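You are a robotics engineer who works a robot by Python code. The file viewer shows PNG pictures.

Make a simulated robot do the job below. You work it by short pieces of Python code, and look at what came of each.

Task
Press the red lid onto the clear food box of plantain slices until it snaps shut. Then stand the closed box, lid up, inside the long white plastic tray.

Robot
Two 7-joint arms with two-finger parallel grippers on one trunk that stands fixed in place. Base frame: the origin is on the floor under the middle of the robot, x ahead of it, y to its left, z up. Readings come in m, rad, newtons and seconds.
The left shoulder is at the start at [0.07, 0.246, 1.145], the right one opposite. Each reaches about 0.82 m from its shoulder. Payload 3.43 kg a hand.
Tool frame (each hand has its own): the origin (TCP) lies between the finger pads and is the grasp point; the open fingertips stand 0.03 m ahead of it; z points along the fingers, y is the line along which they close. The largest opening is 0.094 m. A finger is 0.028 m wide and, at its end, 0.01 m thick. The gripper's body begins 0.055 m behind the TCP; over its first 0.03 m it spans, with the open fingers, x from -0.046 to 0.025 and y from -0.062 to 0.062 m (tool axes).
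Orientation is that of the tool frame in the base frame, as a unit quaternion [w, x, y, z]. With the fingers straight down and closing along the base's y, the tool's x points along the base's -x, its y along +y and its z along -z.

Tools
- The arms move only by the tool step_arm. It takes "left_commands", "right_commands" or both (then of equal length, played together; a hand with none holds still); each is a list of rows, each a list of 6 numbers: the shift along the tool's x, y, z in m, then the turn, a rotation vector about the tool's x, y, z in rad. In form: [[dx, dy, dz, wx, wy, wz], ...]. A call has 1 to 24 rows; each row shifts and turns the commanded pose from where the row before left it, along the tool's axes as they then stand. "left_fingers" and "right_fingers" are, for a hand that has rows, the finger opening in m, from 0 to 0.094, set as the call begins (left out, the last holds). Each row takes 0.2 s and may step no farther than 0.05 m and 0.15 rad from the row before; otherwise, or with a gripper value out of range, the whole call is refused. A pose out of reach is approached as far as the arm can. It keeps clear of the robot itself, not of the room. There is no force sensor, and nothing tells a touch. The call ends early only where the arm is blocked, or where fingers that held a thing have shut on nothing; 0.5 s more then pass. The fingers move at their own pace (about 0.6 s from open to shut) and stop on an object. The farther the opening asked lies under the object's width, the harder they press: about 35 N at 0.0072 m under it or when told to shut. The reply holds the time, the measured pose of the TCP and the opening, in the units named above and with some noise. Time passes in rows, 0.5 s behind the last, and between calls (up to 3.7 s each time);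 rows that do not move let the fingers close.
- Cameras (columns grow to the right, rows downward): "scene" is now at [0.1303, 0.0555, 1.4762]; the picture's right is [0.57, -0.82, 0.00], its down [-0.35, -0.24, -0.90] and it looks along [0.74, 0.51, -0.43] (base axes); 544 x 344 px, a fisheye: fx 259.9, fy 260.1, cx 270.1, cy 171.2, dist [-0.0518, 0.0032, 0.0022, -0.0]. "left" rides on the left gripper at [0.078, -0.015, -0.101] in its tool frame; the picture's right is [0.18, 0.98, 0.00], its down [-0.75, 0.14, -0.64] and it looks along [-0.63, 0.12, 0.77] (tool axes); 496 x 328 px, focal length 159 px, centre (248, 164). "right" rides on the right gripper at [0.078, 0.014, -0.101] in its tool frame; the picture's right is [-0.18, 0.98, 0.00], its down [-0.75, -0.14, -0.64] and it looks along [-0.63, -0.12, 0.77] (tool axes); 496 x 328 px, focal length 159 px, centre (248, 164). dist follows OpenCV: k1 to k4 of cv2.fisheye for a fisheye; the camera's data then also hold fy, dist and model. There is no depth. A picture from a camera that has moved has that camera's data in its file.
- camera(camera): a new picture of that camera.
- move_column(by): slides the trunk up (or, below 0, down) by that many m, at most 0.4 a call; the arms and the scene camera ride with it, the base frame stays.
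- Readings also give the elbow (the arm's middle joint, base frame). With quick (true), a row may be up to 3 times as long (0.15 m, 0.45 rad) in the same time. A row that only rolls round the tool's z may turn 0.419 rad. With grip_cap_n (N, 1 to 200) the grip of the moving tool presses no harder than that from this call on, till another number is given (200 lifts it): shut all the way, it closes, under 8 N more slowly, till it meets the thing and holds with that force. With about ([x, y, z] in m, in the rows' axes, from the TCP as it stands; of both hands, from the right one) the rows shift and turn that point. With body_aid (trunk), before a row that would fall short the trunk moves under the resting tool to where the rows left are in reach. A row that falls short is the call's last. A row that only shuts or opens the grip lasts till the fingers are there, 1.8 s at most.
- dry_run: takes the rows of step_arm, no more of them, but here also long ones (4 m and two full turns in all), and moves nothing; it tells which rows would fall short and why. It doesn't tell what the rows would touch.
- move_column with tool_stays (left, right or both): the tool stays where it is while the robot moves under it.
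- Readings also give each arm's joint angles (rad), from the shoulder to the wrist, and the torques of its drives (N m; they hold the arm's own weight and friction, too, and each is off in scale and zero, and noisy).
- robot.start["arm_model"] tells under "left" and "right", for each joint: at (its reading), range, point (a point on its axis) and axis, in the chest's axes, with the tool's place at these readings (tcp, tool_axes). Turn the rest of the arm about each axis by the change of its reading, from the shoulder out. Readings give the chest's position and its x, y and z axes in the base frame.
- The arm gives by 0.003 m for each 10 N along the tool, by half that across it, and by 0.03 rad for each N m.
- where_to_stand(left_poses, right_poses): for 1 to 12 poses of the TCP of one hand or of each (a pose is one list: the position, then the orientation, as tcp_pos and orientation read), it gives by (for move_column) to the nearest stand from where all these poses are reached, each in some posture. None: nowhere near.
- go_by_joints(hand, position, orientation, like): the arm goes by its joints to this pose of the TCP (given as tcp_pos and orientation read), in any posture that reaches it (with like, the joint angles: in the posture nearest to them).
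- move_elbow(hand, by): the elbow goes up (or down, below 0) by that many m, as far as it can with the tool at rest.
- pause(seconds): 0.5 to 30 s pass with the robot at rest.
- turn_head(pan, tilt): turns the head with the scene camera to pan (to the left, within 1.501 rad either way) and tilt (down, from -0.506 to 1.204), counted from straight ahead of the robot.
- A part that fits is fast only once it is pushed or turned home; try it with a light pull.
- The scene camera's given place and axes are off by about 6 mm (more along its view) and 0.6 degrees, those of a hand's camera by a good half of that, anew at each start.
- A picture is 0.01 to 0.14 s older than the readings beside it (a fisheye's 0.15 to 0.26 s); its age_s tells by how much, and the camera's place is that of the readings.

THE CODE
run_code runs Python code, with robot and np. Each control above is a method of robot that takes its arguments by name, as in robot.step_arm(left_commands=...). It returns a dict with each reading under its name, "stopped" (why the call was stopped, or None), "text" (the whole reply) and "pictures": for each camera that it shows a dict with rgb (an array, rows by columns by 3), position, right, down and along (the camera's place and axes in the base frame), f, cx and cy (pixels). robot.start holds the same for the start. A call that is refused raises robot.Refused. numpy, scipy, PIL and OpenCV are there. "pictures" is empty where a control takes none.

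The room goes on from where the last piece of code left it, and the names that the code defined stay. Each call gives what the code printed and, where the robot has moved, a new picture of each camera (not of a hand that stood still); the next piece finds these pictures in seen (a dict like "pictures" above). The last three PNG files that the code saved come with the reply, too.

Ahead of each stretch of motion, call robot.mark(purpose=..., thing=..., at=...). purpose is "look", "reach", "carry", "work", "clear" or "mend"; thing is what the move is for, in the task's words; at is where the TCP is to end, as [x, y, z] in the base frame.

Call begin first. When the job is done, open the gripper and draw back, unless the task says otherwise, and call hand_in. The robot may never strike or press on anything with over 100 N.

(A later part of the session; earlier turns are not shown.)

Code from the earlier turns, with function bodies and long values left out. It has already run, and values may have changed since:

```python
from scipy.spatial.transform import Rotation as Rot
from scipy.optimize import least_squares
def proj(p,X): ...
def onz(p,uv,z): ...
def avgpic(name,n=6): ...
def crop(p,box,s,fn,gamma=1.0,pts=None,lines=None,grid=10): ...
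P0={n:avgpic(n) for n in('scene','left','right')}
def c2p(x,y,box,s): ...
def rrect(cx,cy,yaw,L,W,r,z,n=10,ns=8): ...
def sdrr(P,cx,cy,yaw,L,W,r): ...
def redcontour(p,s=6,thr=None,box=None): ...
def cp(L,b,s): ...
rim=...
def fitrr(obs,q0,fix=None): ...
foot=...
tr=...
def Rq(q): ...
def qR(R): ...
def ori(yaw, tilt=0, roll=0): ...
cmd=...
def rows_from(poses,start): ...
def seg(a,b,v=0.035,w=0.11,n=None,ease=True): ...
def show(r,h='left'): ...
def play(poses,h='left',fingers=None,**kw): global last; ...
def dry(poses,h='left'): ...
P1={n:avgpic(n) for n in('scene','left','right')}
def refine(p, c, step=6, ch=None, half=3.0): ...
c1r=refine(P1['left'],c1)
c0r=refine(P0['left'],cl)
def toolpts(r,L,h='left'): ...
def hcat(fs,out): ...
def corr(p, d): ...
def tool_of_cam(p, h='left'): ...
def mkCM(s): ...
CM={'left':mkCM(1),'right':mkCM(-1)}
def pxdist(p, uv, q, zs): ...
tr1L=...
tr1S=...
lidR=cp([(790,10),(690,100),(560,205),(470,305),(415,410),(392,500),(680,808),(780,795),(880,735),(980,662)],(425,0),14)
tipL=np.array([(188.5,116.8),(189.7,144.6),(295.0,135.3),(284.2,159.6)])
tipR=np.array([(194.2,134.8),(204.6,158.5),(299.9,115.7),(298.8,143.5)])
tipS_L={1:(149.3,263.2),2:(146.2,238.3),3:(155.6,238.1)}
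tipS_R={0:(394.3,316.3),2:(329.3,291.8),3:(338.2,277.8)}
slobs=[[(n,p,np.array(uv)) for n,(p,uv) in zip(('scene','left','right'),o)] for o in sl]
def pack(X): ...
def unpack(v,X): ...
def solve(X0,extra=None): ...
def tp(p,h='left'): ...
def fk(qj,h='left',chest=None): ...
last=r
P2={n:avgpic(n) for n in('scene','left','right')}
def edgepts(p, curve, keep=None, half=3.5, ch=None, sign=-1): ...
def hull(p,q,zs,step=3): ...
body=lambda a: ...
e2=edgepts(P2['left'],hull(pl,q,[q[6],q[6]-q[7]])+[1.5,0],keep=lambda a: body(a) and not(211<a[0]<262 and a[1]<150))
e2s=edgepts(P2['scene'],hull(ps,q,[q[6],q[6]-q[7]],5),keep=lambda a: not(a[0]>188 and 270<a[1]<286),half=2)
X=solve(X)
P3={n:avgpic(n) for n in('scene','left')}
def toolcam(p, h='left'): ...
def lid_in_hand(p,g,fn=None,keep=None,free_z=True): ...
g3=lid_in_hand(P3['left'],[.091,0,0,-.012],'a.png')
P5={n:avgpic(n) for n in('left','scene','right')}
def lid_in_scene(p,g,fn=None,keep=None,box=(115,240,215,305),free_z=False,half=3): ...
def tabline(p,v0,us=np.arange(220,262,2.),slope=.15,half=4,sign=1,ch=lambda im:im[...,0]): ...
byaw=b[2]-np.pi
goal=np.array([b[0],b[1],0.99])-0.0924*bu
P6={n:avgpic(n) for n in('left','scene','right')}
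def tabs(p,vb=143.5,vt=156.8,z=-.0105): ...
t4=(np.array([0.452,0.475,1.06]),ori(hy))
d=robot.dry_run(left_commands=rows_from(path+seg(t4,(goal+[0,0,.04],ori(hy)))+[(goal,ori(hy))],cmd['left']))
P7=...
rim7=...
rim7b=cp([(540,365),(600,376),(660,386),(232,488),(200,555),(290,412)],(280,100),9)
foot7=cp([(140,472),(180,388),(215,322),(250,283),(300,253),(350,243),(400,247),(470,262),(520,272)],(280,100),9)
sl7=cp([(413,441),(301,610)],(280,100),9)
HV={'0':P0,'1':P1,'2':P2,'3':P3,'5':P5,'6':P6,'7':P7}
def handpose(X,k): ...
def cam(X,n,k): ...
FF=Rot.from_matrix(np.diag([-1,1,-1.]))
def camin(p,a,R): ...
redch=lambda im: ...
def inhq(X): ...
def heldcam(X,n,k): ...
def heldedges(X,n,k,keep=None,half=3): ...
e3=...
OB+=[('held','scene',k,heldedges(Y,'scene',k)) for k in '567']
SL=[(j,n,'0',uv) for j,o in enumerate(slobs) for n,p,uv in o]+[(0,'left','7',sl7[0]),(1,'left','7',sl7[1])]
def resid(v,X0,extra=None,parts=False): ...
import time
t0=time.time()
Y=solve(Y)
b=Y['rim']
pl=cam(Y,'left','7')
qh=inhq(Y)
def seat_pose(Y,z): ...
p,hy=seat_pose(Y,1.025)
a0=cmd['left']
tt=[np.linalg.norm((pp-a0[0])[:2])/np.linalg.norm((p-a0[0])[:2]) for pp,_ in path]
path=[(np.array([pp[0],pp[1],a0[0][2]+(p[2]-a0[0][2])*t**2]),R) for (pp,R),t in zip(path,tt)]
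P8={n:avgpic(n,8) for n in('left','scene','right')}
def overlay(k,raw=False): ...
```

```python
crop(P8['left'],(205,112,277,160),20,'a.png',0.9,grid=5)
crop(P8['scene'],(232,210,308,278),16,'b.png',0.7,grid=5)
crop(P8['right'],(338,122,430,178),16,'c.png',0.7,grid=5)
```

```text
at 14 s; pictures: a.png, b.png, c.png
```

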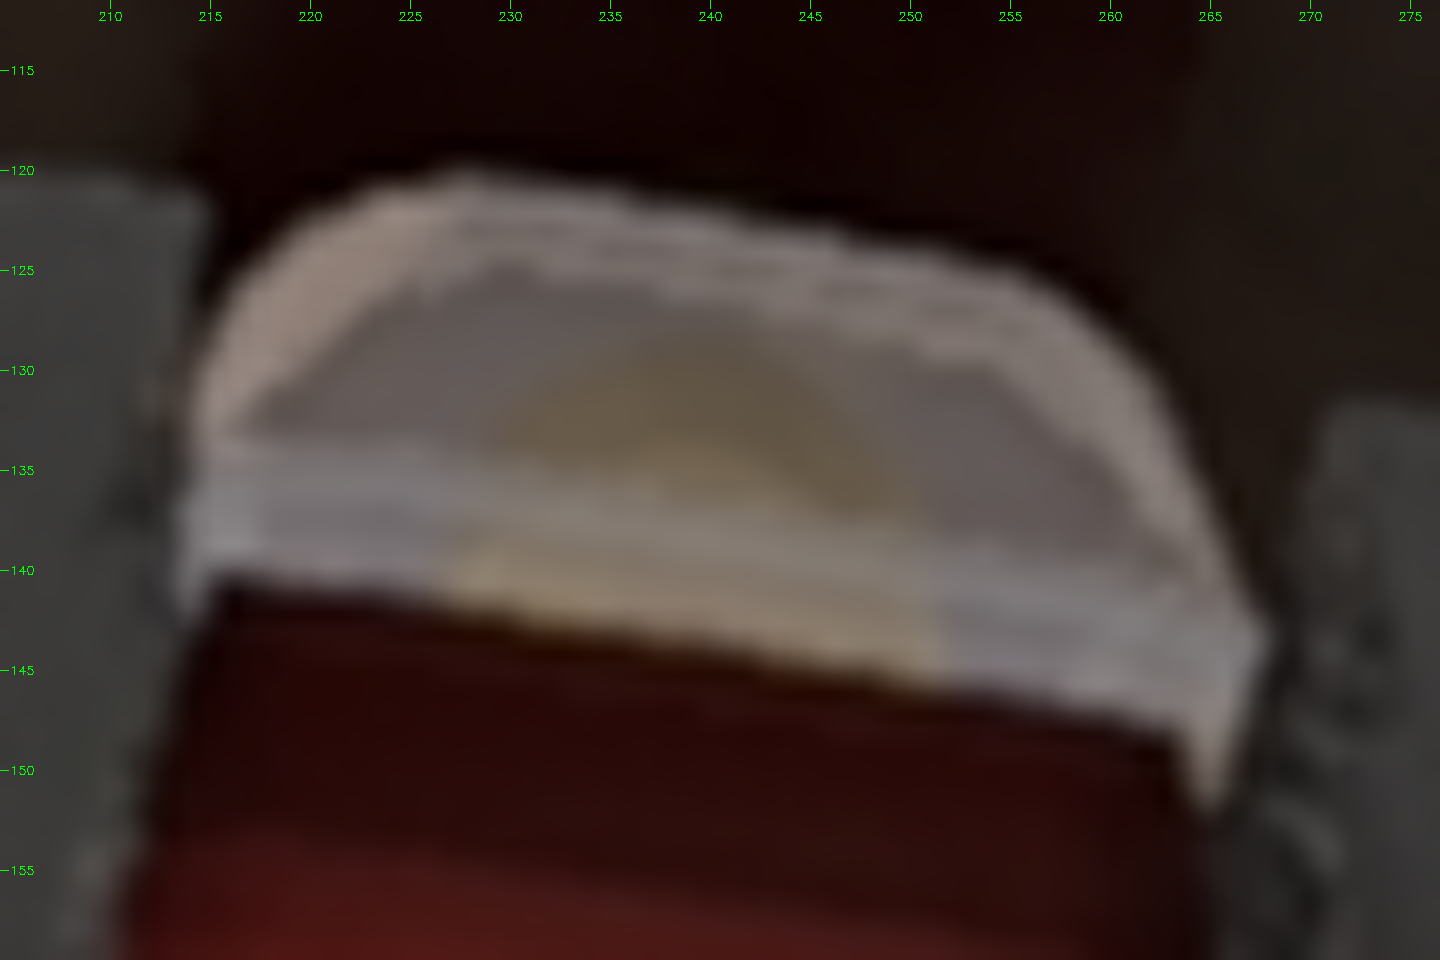

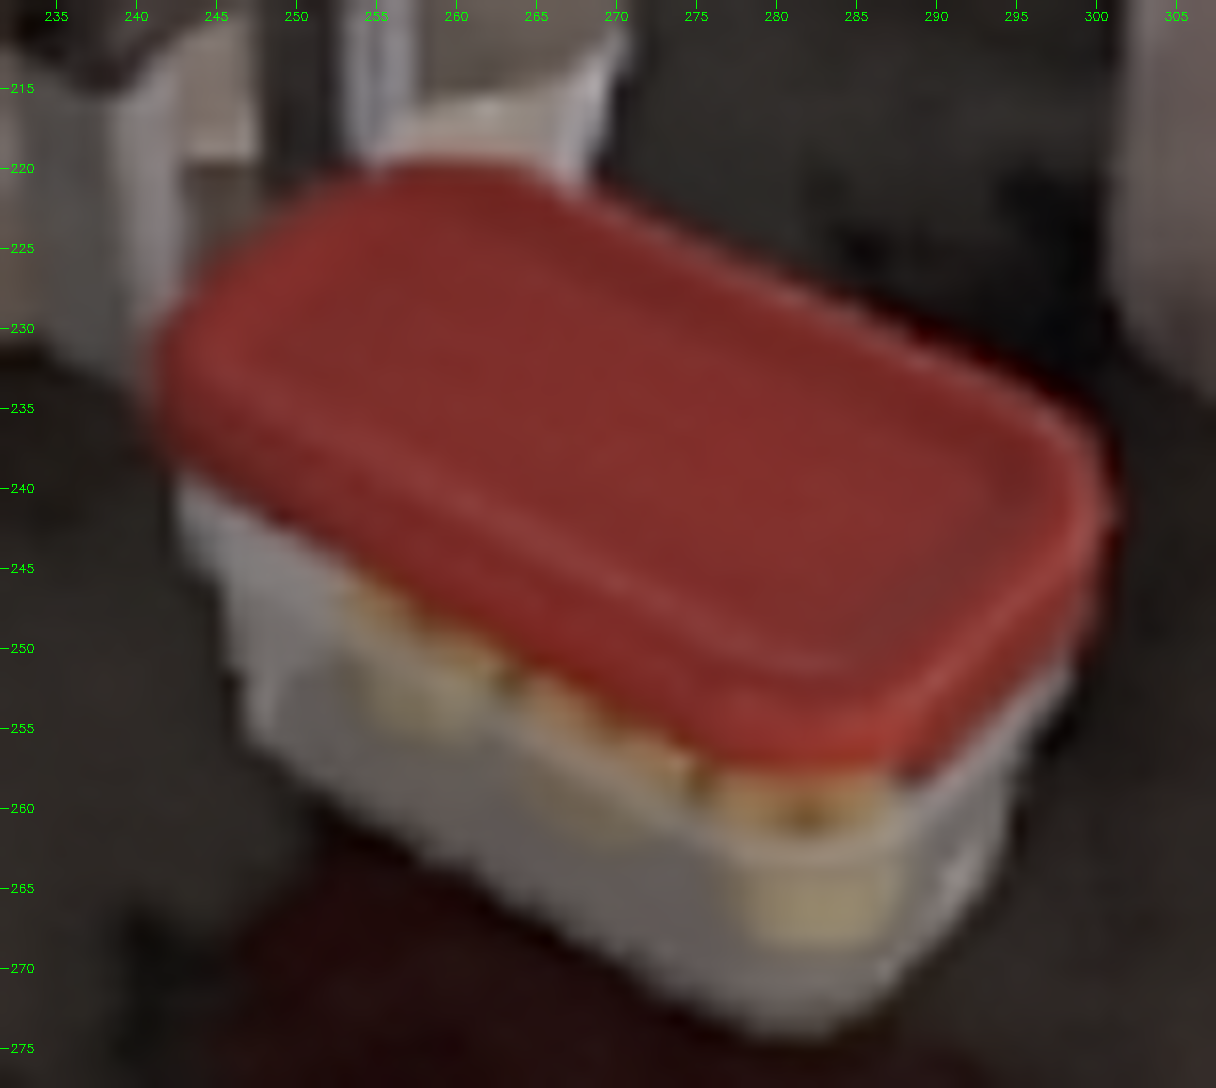

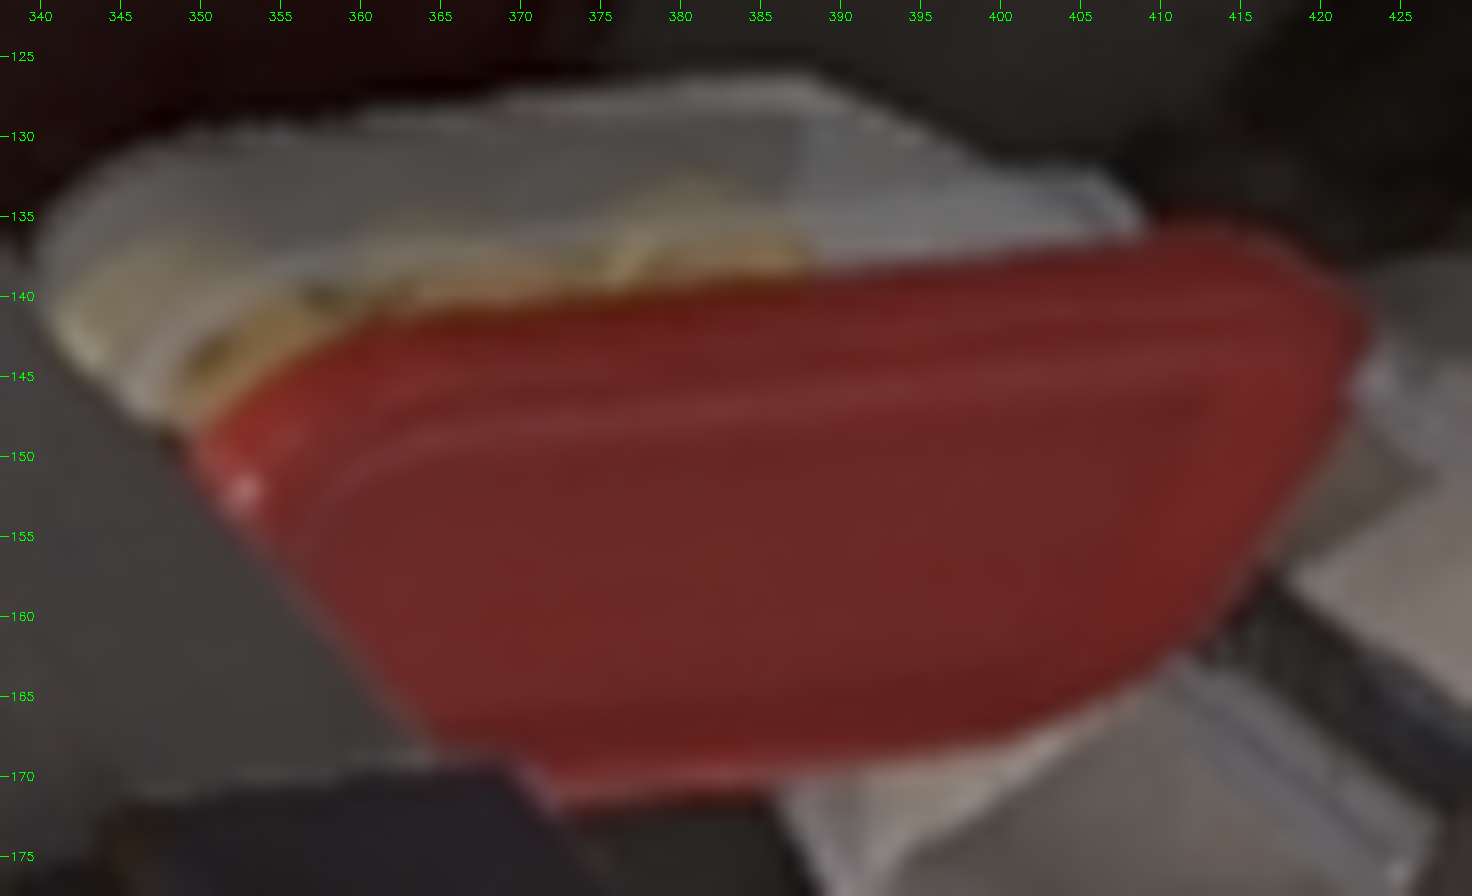

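```python
foot8=cp([(205,352),(235,290),(290,228),(370,186),(460,172),(560,183),(700,204),(850,232),(960,250),(1030,273),(1090,313),(1135,358)],(205,112),20)
rim8=cp([(300,440),(420,448),(560,474),(700,497),(850,524),(1000,547),(1130,574)],(205,112),20)
h8s=cp([(620,200),(720,250),(850,312),(980,368),(1060,410),(1100,455),(1113,500),(180,468),(260,520),(340,562),(450,622),(600,700),(700,750),(780,773),(850,775),(450,155),(520,162),(300,200),(152,360),(152,420)],(232,210),16)
h8r=cp([(230,408),(300,352),(400,320),(600,298),(800,274),(950,257),(1100,240),(1220,225),(1290,243),(1350,288),(1340,440),(1280,535),(1210,630),(1120,695),(1030,738),(900,765),(740,795),(600,810)],(338,122),16)
h7r=cp([(400,255),(460,198),(540,160),(700,134),(900,108),(1100,81),(1180,79),(1250,98),(1255,205),(1180,300),(1100,405),(1000,488),(900,531),(750,557),(600,572),(450,584),(330,570),(297,530)],(335,60),8)
OB=[o for o in OB if not(o[0]=='held' and o[2]=='7')]
OB+=[('held','scene','7',heldedges(Y,'scene','7',keep=lambda a:not(250<a[0]<264 and a[1]<256))),('held','right','7',h7r),('foot','left','8',foot8),('rim','left','8',rim8),('held','scene','8',h8s),('held','right','8',h8r)]
_res=resid
def resid(v,X0,extra=None,parts=False):
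    R=_res(v,X0,None,True); R['vprior']=R['vprior']*0.6
    return R if parts else np.concatenate(list(R.values()))
Y=solve(Y)
def offset(Y,k):
    a,R=handpose(Y,k); Rh=R*FF; qh=inhq(Y); b=Y['rim']
    c=a+Rh.apply([qh[0],qh[1],qh[6]]); e=(Rh*Rot.from_euler('z',qh[2])).as_euler('ZYX')
    print('lid centre',np.round(c,4),'box - lid (mm)',np.round((np.array([b[0],b[1],b[6]])-c)*1000,1),'dyaw',round(b[2]-np.pi-e[0],4),'pitch,roll',np.round(e[1:],4))
offset(Y,'8'); overlay('8')
```

```text
left [ 0.0053 -0.0005 -0.0002  0.0015  0.0072 -0.0006] +- [0.0008 0.0009 0.0011 0.0037 0.0045 0.0028]
right [-0.0001  0.0003 -0.0005  0.0005  0.002   0.0074] +- [0.0005 0.0008 0.0013 0.003  0.0025 0.0018]
scene [ 0.0004 -0.0053 -0.0072 -0.0037 -0.0006 -0.0026] +- [0.0019 0.002  0.0017 0.003  0.0029 0.0024]
lid [ 0.3256  0.5663 -0.7873  0.1717  0.0991  0.0314  0.9396  0.0144] +- [0.0009 0.001  0.0048 0.0008 0.0006 0.0007 0.0014 0.0007]
rim [0.5943 0.3741 1.508  0.1631 0.0957 0.0273 0.9751] +- [0.0013 0.0011 0.0079 0.0015 0.0016 0.0017 0.0016]
foot [0.1473 0.0742 0.0232 0.9179] +- [0.0019 0.0017 0.0016 0.0021]
tray [ 0.6483  0.656  -0.6314  0.3802  0.2017  0.0322  0.9681] +- [0.0027 0.0026 0.0067 0.0022 0.0024 0.0023 0.0025]
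sl [0.5978 0.419  0.5941 0.3743 0.5918 0.3302 0.9365] +- [0.0014 0.0012 0.0014 0.0011 0.0015 0.0011 0.0016]
fin [0.0479 0.0294 0.0143] +- [0.0004 0.001  0.0002]
bias [ 0.0584  0.0622 -0.0548] +- [0.1567 0.1417 0.1056]
v0 [ 0.0006 -0.0001 -0.0003  0.0035 -0.0004 -0.001 ] +- [0.0014 0.0013 0.0011 0.0043 0.004  0.0032]
v1 [ 0.0007  0.0002  0.0005  0.004   0.0007 -0.0012] +- [0.0009 0.001  0.001  0.0049 0.0037 0.0038]
v2 [ 0.0002 -0.0011 -0.0002 -0.0009  0.0019  0.0005] +- [0.0009 0.0012 0.0011 0.0049 0.0052 0.0046]
v3 [ 0.0005  0.0011 -0.0008 -0.      0.0007 -0.0001] +- [0.0009 0.0011 0.0011 0.0048 0.0048 0.0048]
v5 [-0.0007  0.0004 -0.0001  0.      0.0002 -0.0001] +- [0.0014 0.0015 0.0016 0.0048 0.0047 0.0047]
v6 [-0.0004 -0.0003 -0.0002  0.0006 -0.0003 -0.0004] +- [0.0013 0.0015 0.0016 0.0048 0.0047 0.0047]
v7 [-0.0018 -0.0012 -0.0003 -0.005  -0.001   0.0028] +- [0.001  0.001  0.0011 0.0048 0.0039 0.0045]
inh [ 0.0071 -0.0001 -0.011  -0.011 ] +- [0.0007 0.0004 0.0055 0.0009]
rimh [0.0041] +- [0.0014]
v8 [-0.0006 -0.0006 -0.0012 -0.0031  0.0083  0.0016] +- [0.0012 0.0011 0.0013 0.0047 0.0073 0.0048]
{'prior': 0.62, 'vprior': 0.44, 'tipleft': 0.61, 'tipSleft': 0.79, 'tipright': 0.57, 'tipSright': 0.37, 'lidleft0': 0.29, 'lidleft1': 0.34, 'lidscene2': 0.4, 'lidright0': 1.27, 'lidleft2': 0.72, 'lidleft3': 0.46, 'rimscene0': 0.42, 'rimleft0': 0.59, 'rimright0': 0.51, 'footscene0': 0.39, 'footleft0': 0.22, 'footright0': 0.28, 'rimleft7': 0.44, 'footleft7': 0.33, 'trayleft0': 0.71, 'trayright0': 0.61, 'trayleft1': 0.51, 'trayscene1': 0.56, 'heldscene5': 0.22, 'heldscene6': 0.21, 'heldscene7': 0.51, 'heldright7': 0.95, 'footleft8': 0.27, 'rimleft8': 0.33, 'heldscene8': 0.41, 'heldright8': 0.76, 'sl': 0.4}
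lid centre [0.5926 0.3736 1.0142] box - lid (mm) [  1.7   0.6 -39.1] dyaw 0.0008 pitch,roll [-0.0044 -0.0056]
at 14 s; pictures: a.png, b.png, c.png
```

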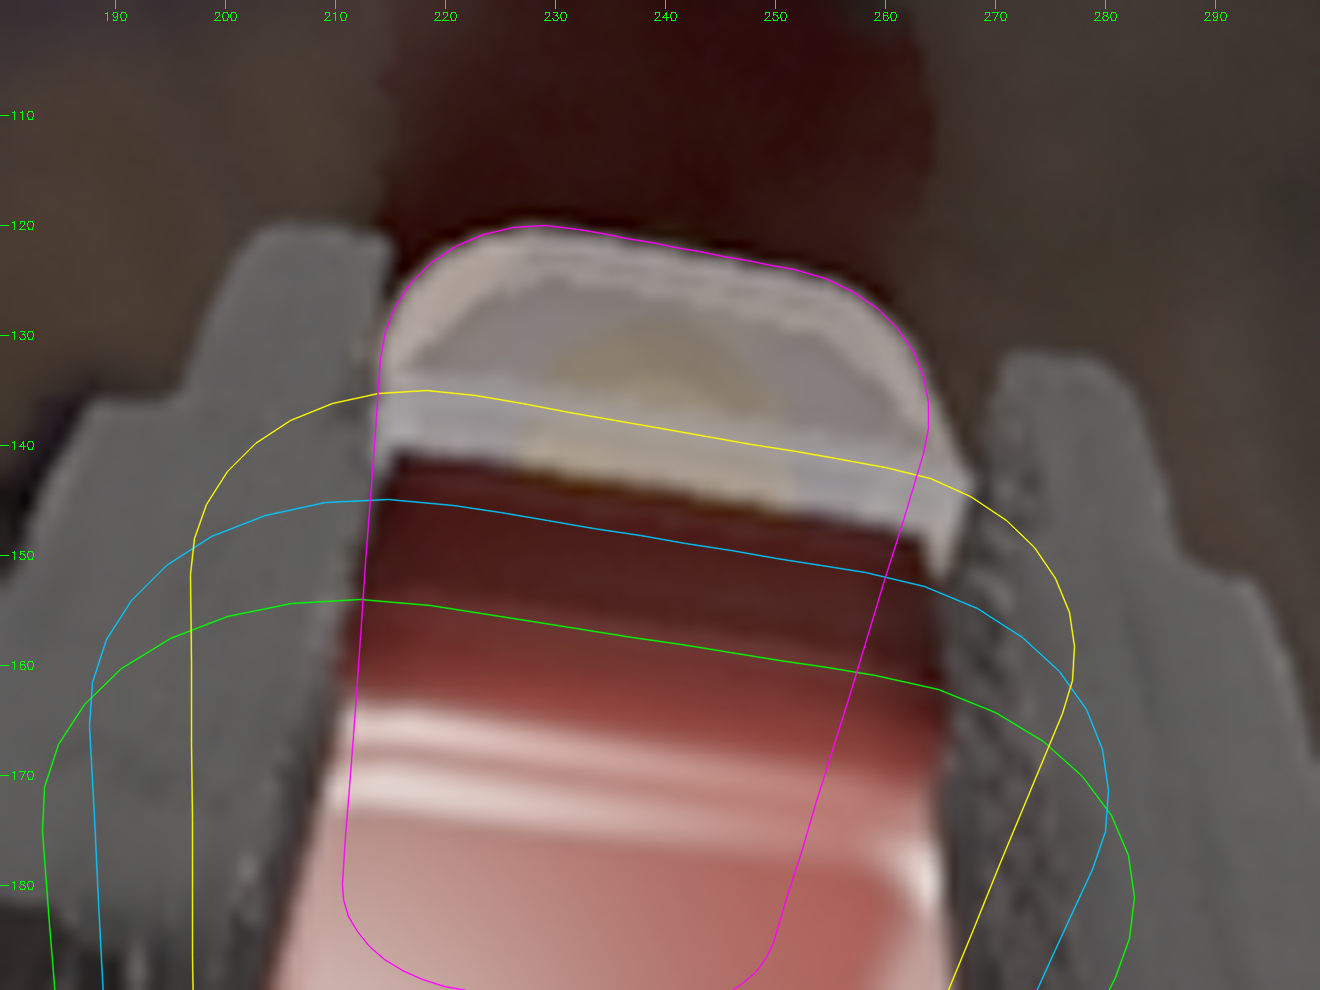

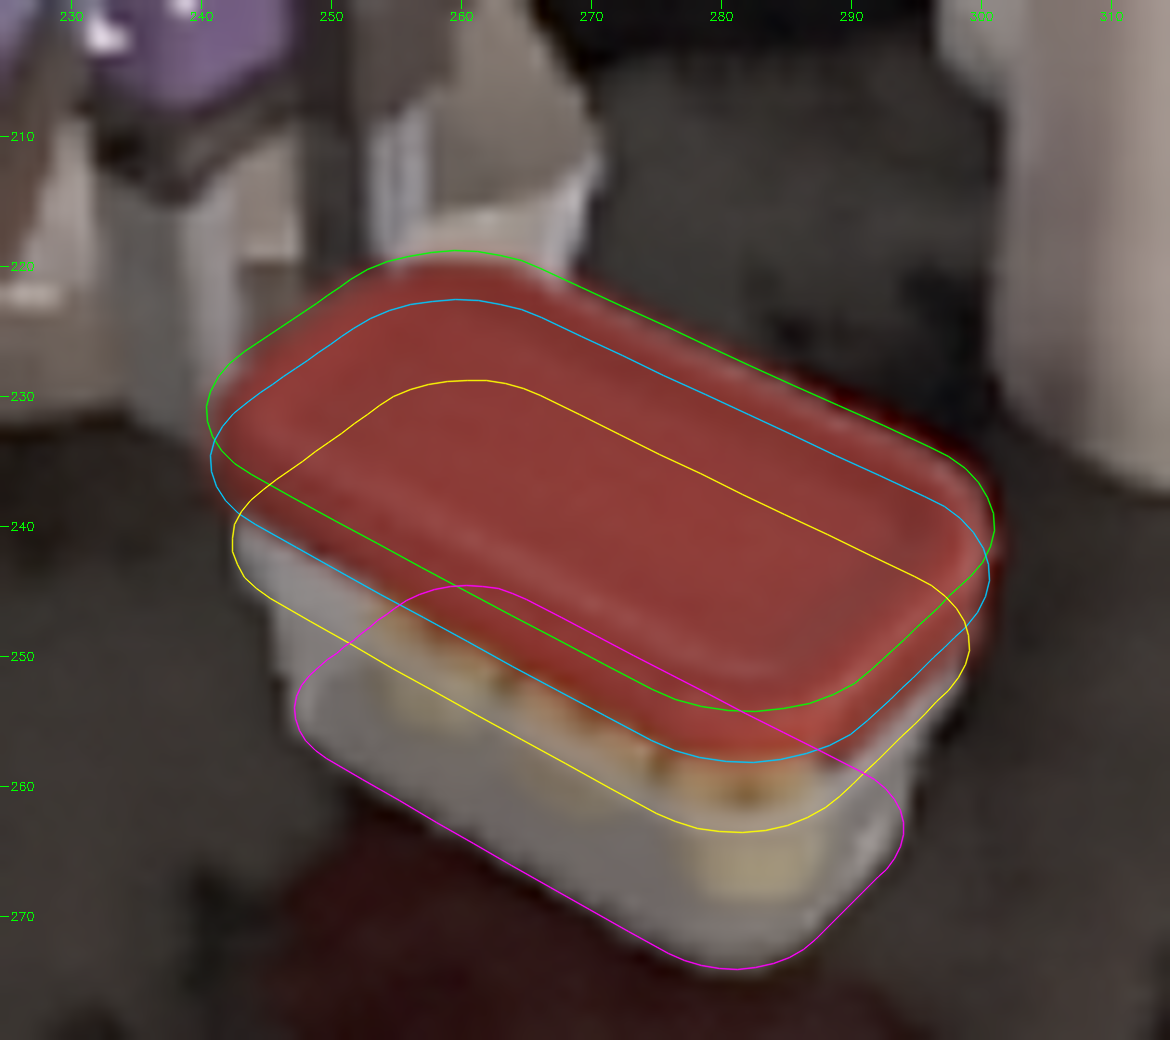

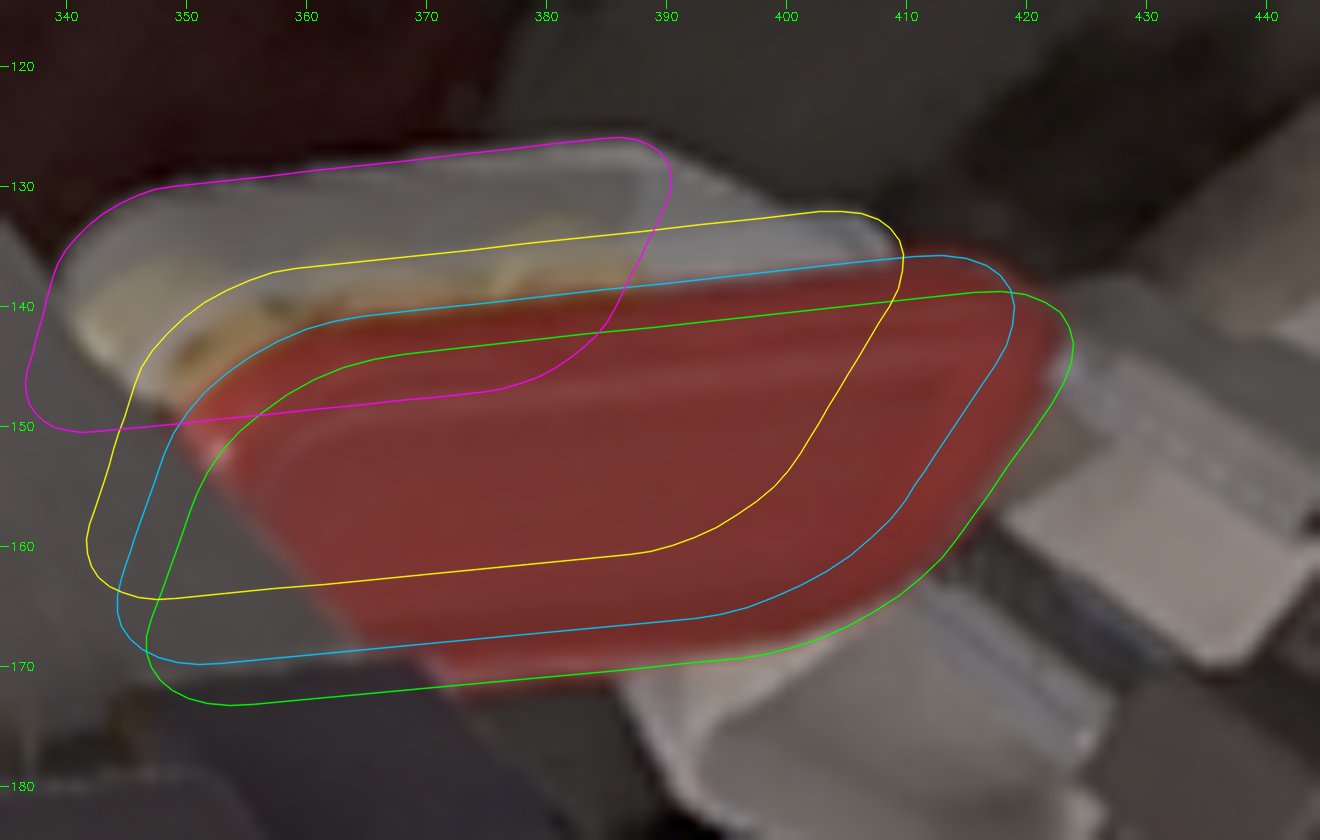

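```python
r=play(seg(cmd['left'],(cmd['left'][0]+[0.0017,0.0006,-0.012],cmd['left'][1]),n=2))
P9={n:avgpic(n,8) for n in('left','scene','right')}; tp(P9['left']); tabs(P9['left'])
HV['9']=P9; Y['v9']=Y['v8'].copy()
def footfit(k):
    # hand offset from the box's foot outline seen between the fingers
    b=Y['rim']; qf=np.r_[b[:3],Y['foot']]; bu=np.array([np.cos(b[2]),np.sin(b[2])])
    for it in range(3):
        pc=cam(Y,'left',k)
        e=edgepts(HV[k]['left'],hull(pc,qf,[qf[6]],1.5),keep=lambda a:(onz(pc,a,qf[6])[0,:2]-b[:2])@bu>qf[3]/2-0.009 and a[0]>216.5,half=3 if it==0 else 1.5,ch=lambda im:im[...,1])
        v0=Y['v'+k].copy()
        def f(d): Y['v'+k][:2]=v0[:2]+d; return pxdist(cam(Y,'left',k),e,qf,[qf[6]])
        rr=least_squares(f,[0,0],loss='soft_l1',f_scale=.3,diff_step=None); f(rr.x)
    print(k,'v',np.round(Y['v'+k],4),'rms',np.std(rr.fun).round(2)); offset(Y,k)
footfit('8');offset(Y,'9');footfit('9'); overlay('9')
```

```text
t 15.1 stopped None pos [0.6, 0.4657, 1.0131] err mm [-1.6 -1.4  0.1] rot err [-0.0015 -0.0042  0.0015] w 0.0489
  q [2.189, 0.166, -0.494, 1.0, 0.747, -1.457, -1.742] tau [23.75, -3.26, -2.72, -4.95, -0.04, 0.1, -0.03] elbow [0.3166, 0.3111, 1.2872] chest [0.0013, -0.0004, 1.1454]
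tool [0.6009 0.466  1.0123] err mm [-0.7 -1.2 -0.7] rot [-0.0001 -0.0025  0.003 ]
tab v240 144.82 x 0.0084 yaw -0.013
tab v240 156.72 x 0.0066 yaw -0.026
8 v [-0.0008  0.0001 -0.0012 -0.0031  0.0083  0.0016] rms 0.13
lid centre [0.5925 0.3742 1.0142] box - lid (mm) [  1.8  -0.  -39.1] dyaw 0.0008 pitch,roll [-0.0044 -0.0056]
lid centre [0.5944 0.3726 1.0004] box - lid (mm) [ -0.1   1.6 -25.4] dyaw -0.0011 pitch,roll [-0.0035 -0.0056]
9 v [-0.0002 -0.0002 -0.0012 -0.0031  0.0083  0.0016] rms 0.1
lid centre [0.5949 0.373  1.0004] box - lid (mm) [ -0.6   1.2 -25.4] dyaw -0.0011 pitch,roll [-0.0035 -0.0056]
at 15 s; pictures: scene, left, a.png, b.png, c.png
```

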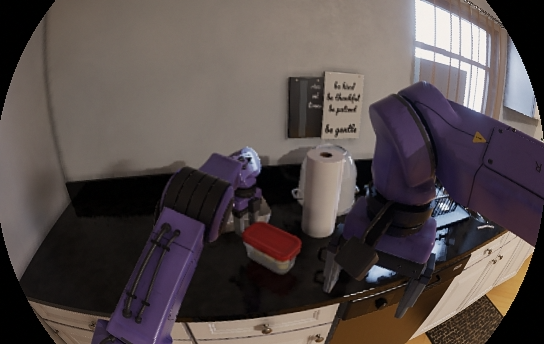

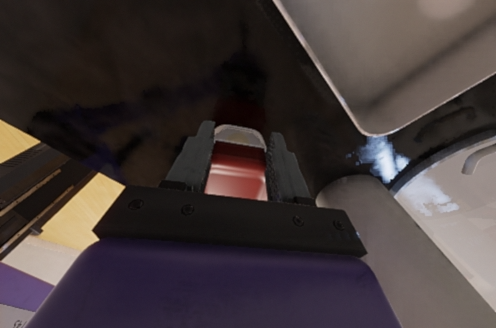

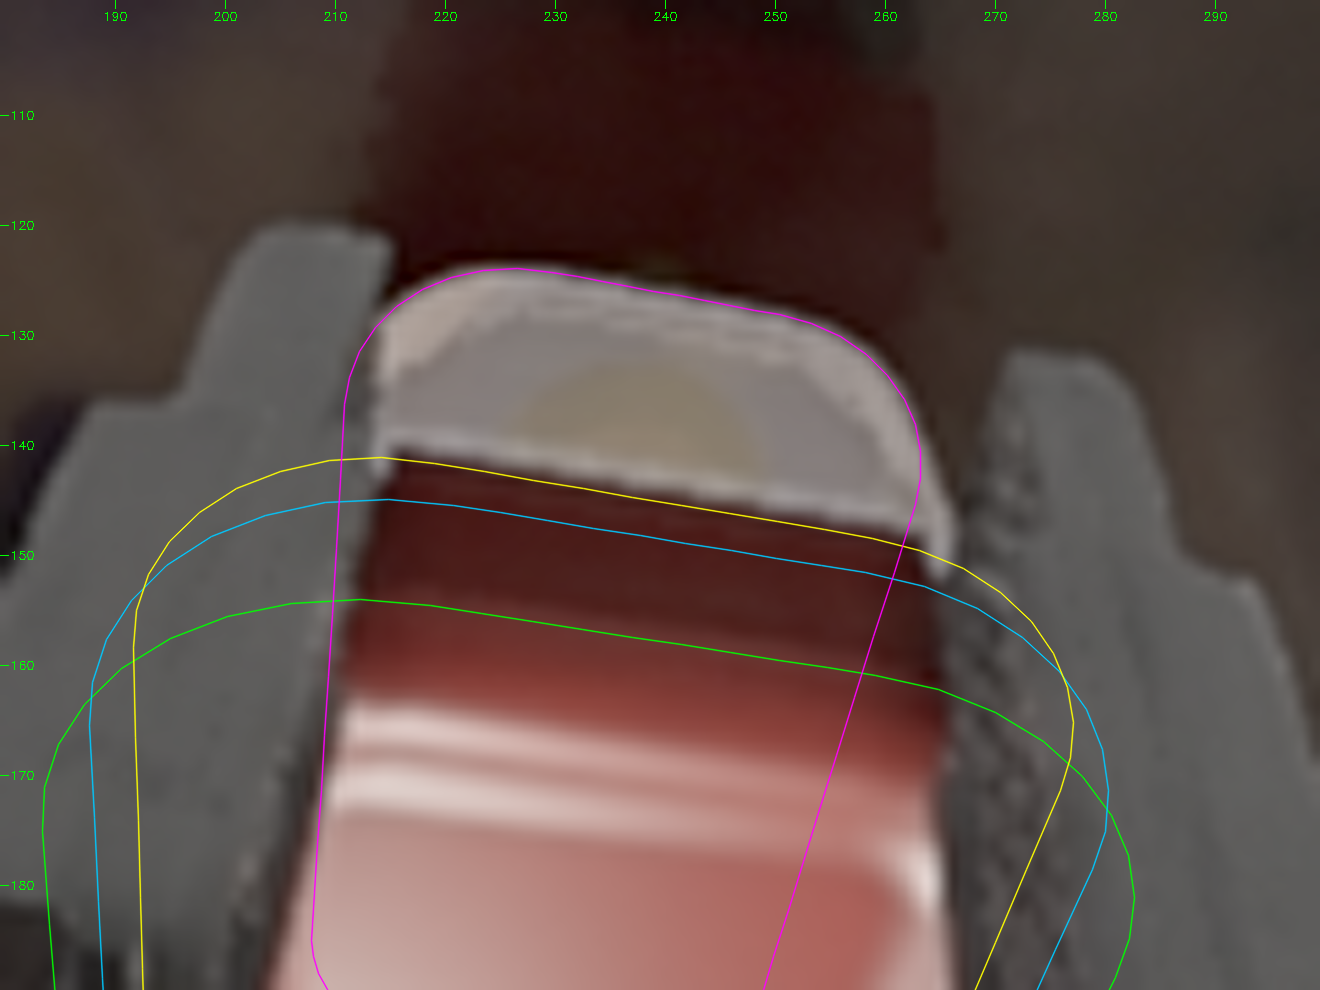

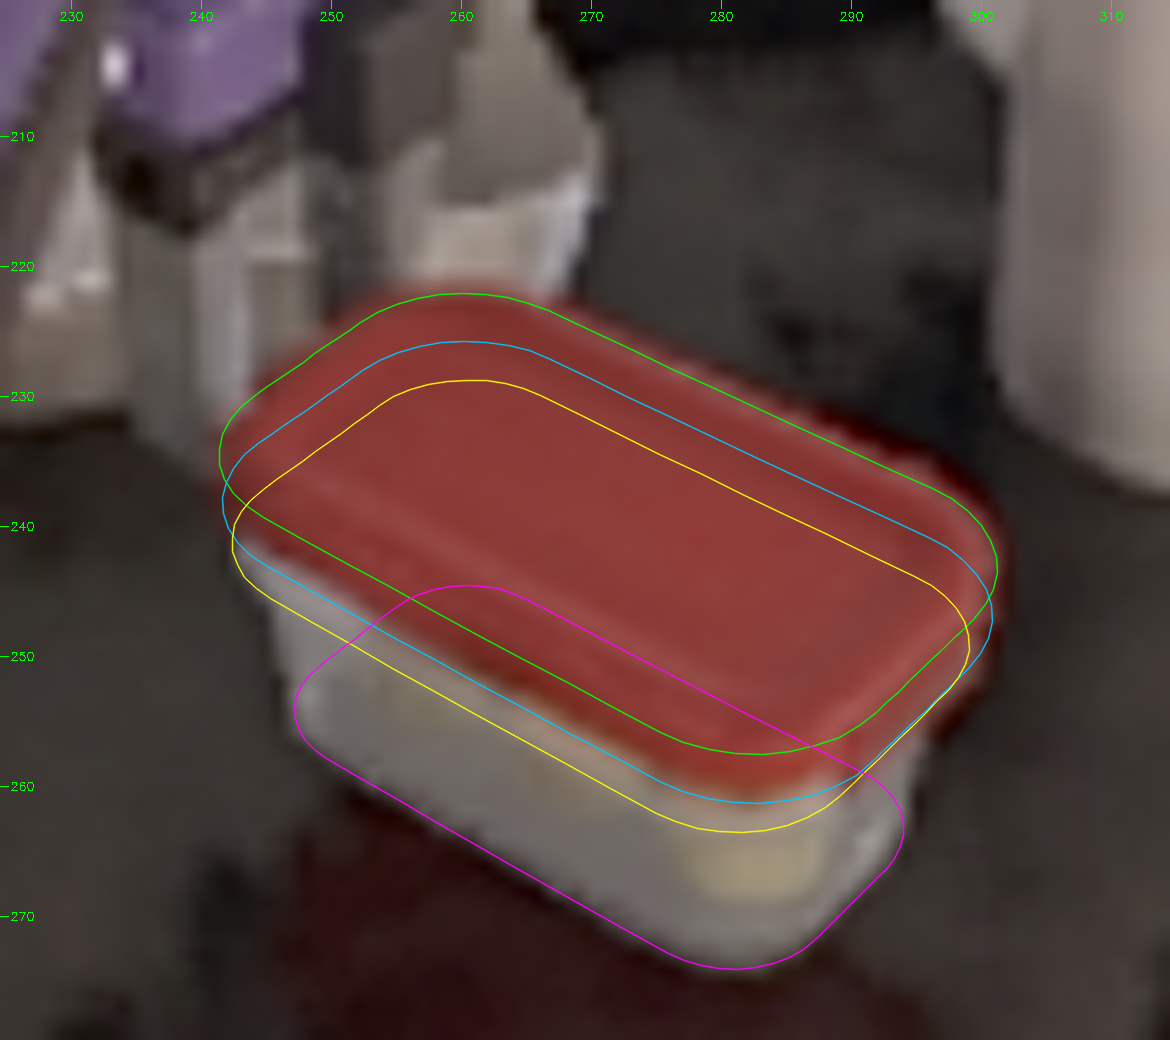

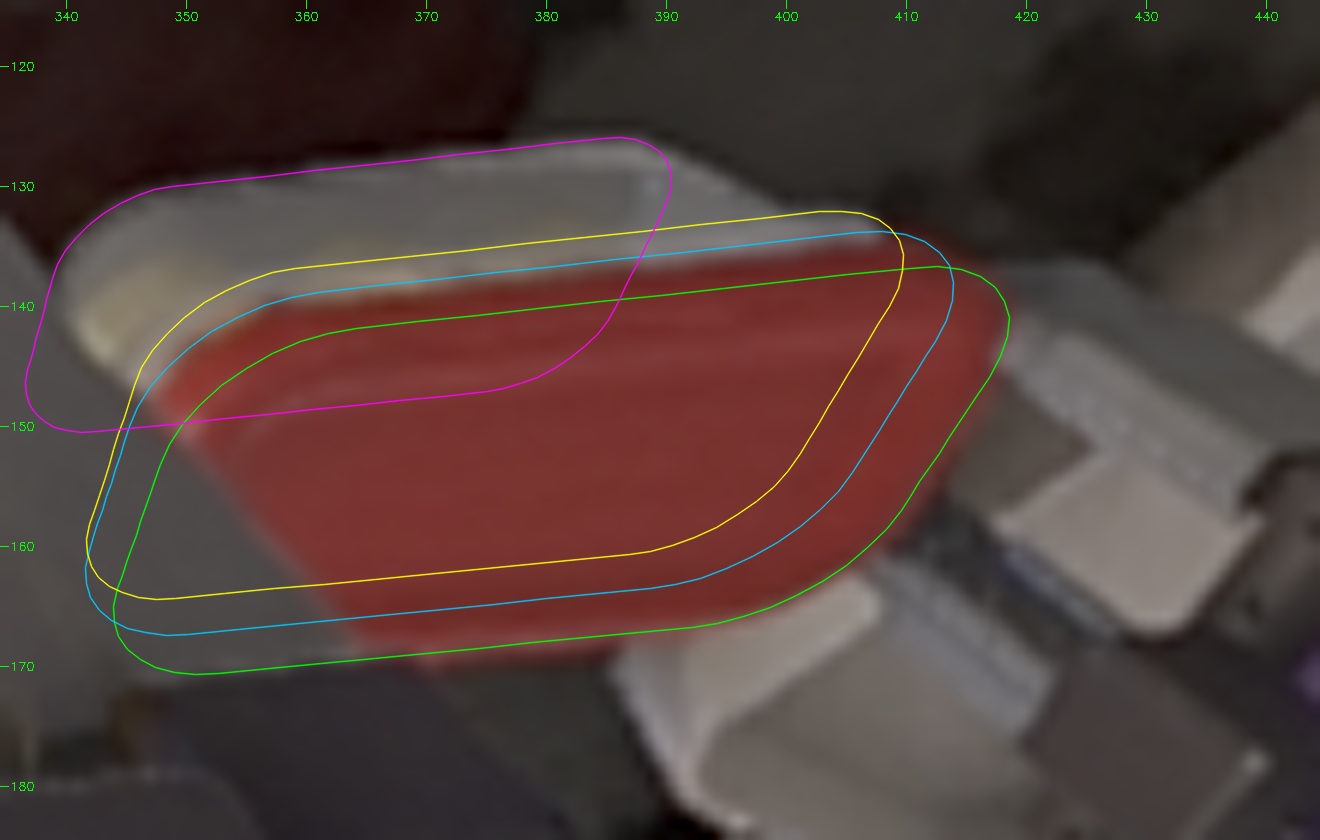

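```python
p,R=cmd['left']
r=play([(p+[-0.0004,0.0017,-0.0005],R),(p+[-0.0004,0.0017,-0.004],R),(p+[-0.0004,0.0017,-0.009],R)])
P10={n:avgpic(n,8) for n in('left','scene','right')}; a,_=tp(P10['left']); tabs(P10['left'])
HV['10']=P10; Y['v10']=Y['v8'].copy()
def setz(k):
    a,_=tool_of_cam(HV[k]['left']); Y['v'+k][2]=0.6*last['left_tcp_pos'][2]+0.4*a[2]-0.0003-a[2]
setz('10');footfit('10'); overlay('10')
```

```text
t 16.3 stopped None pos [0.6012, 0.4684, 1.0028] err mm [-0.  -0.4 -1.2] rot err [-0.0015 -0.0042  0.0015] w 0.0489
  q [2.171, 0.175, -0.489, 0.997, 0.742, -1.438, -1.754] tau [24.03, -3.55, -3.45, -5.06, -0.08, 0.09, -0.04] elbow [0.3181, 0.309, 1.2844] chest [0.0011, -0.0005, 1.1454]
tool [0.6015 0.4681 1.0034] err mm [ 0.3 -0.7 -0.6] rot [-0.0014 -0.0018  0.0017]
tab v240 144.56 x 0.0081 yaw -0.0176
tab v240 156.9 x 0.0068 yaw -0.0321
10 v [-0.0005  0.0004 -0.0007 -0.0031  0.0083  0.0016] rms 0.12
lid centre [0.595  0.3757 0.9922] box - lid (mm) [ -0.7  -1.5 -17.1] dyaw 0.0002 pitch,roll [-0.0049 -0.0062]
at 16 s; pictures: scene, left, a.png, b.png, c.png
```

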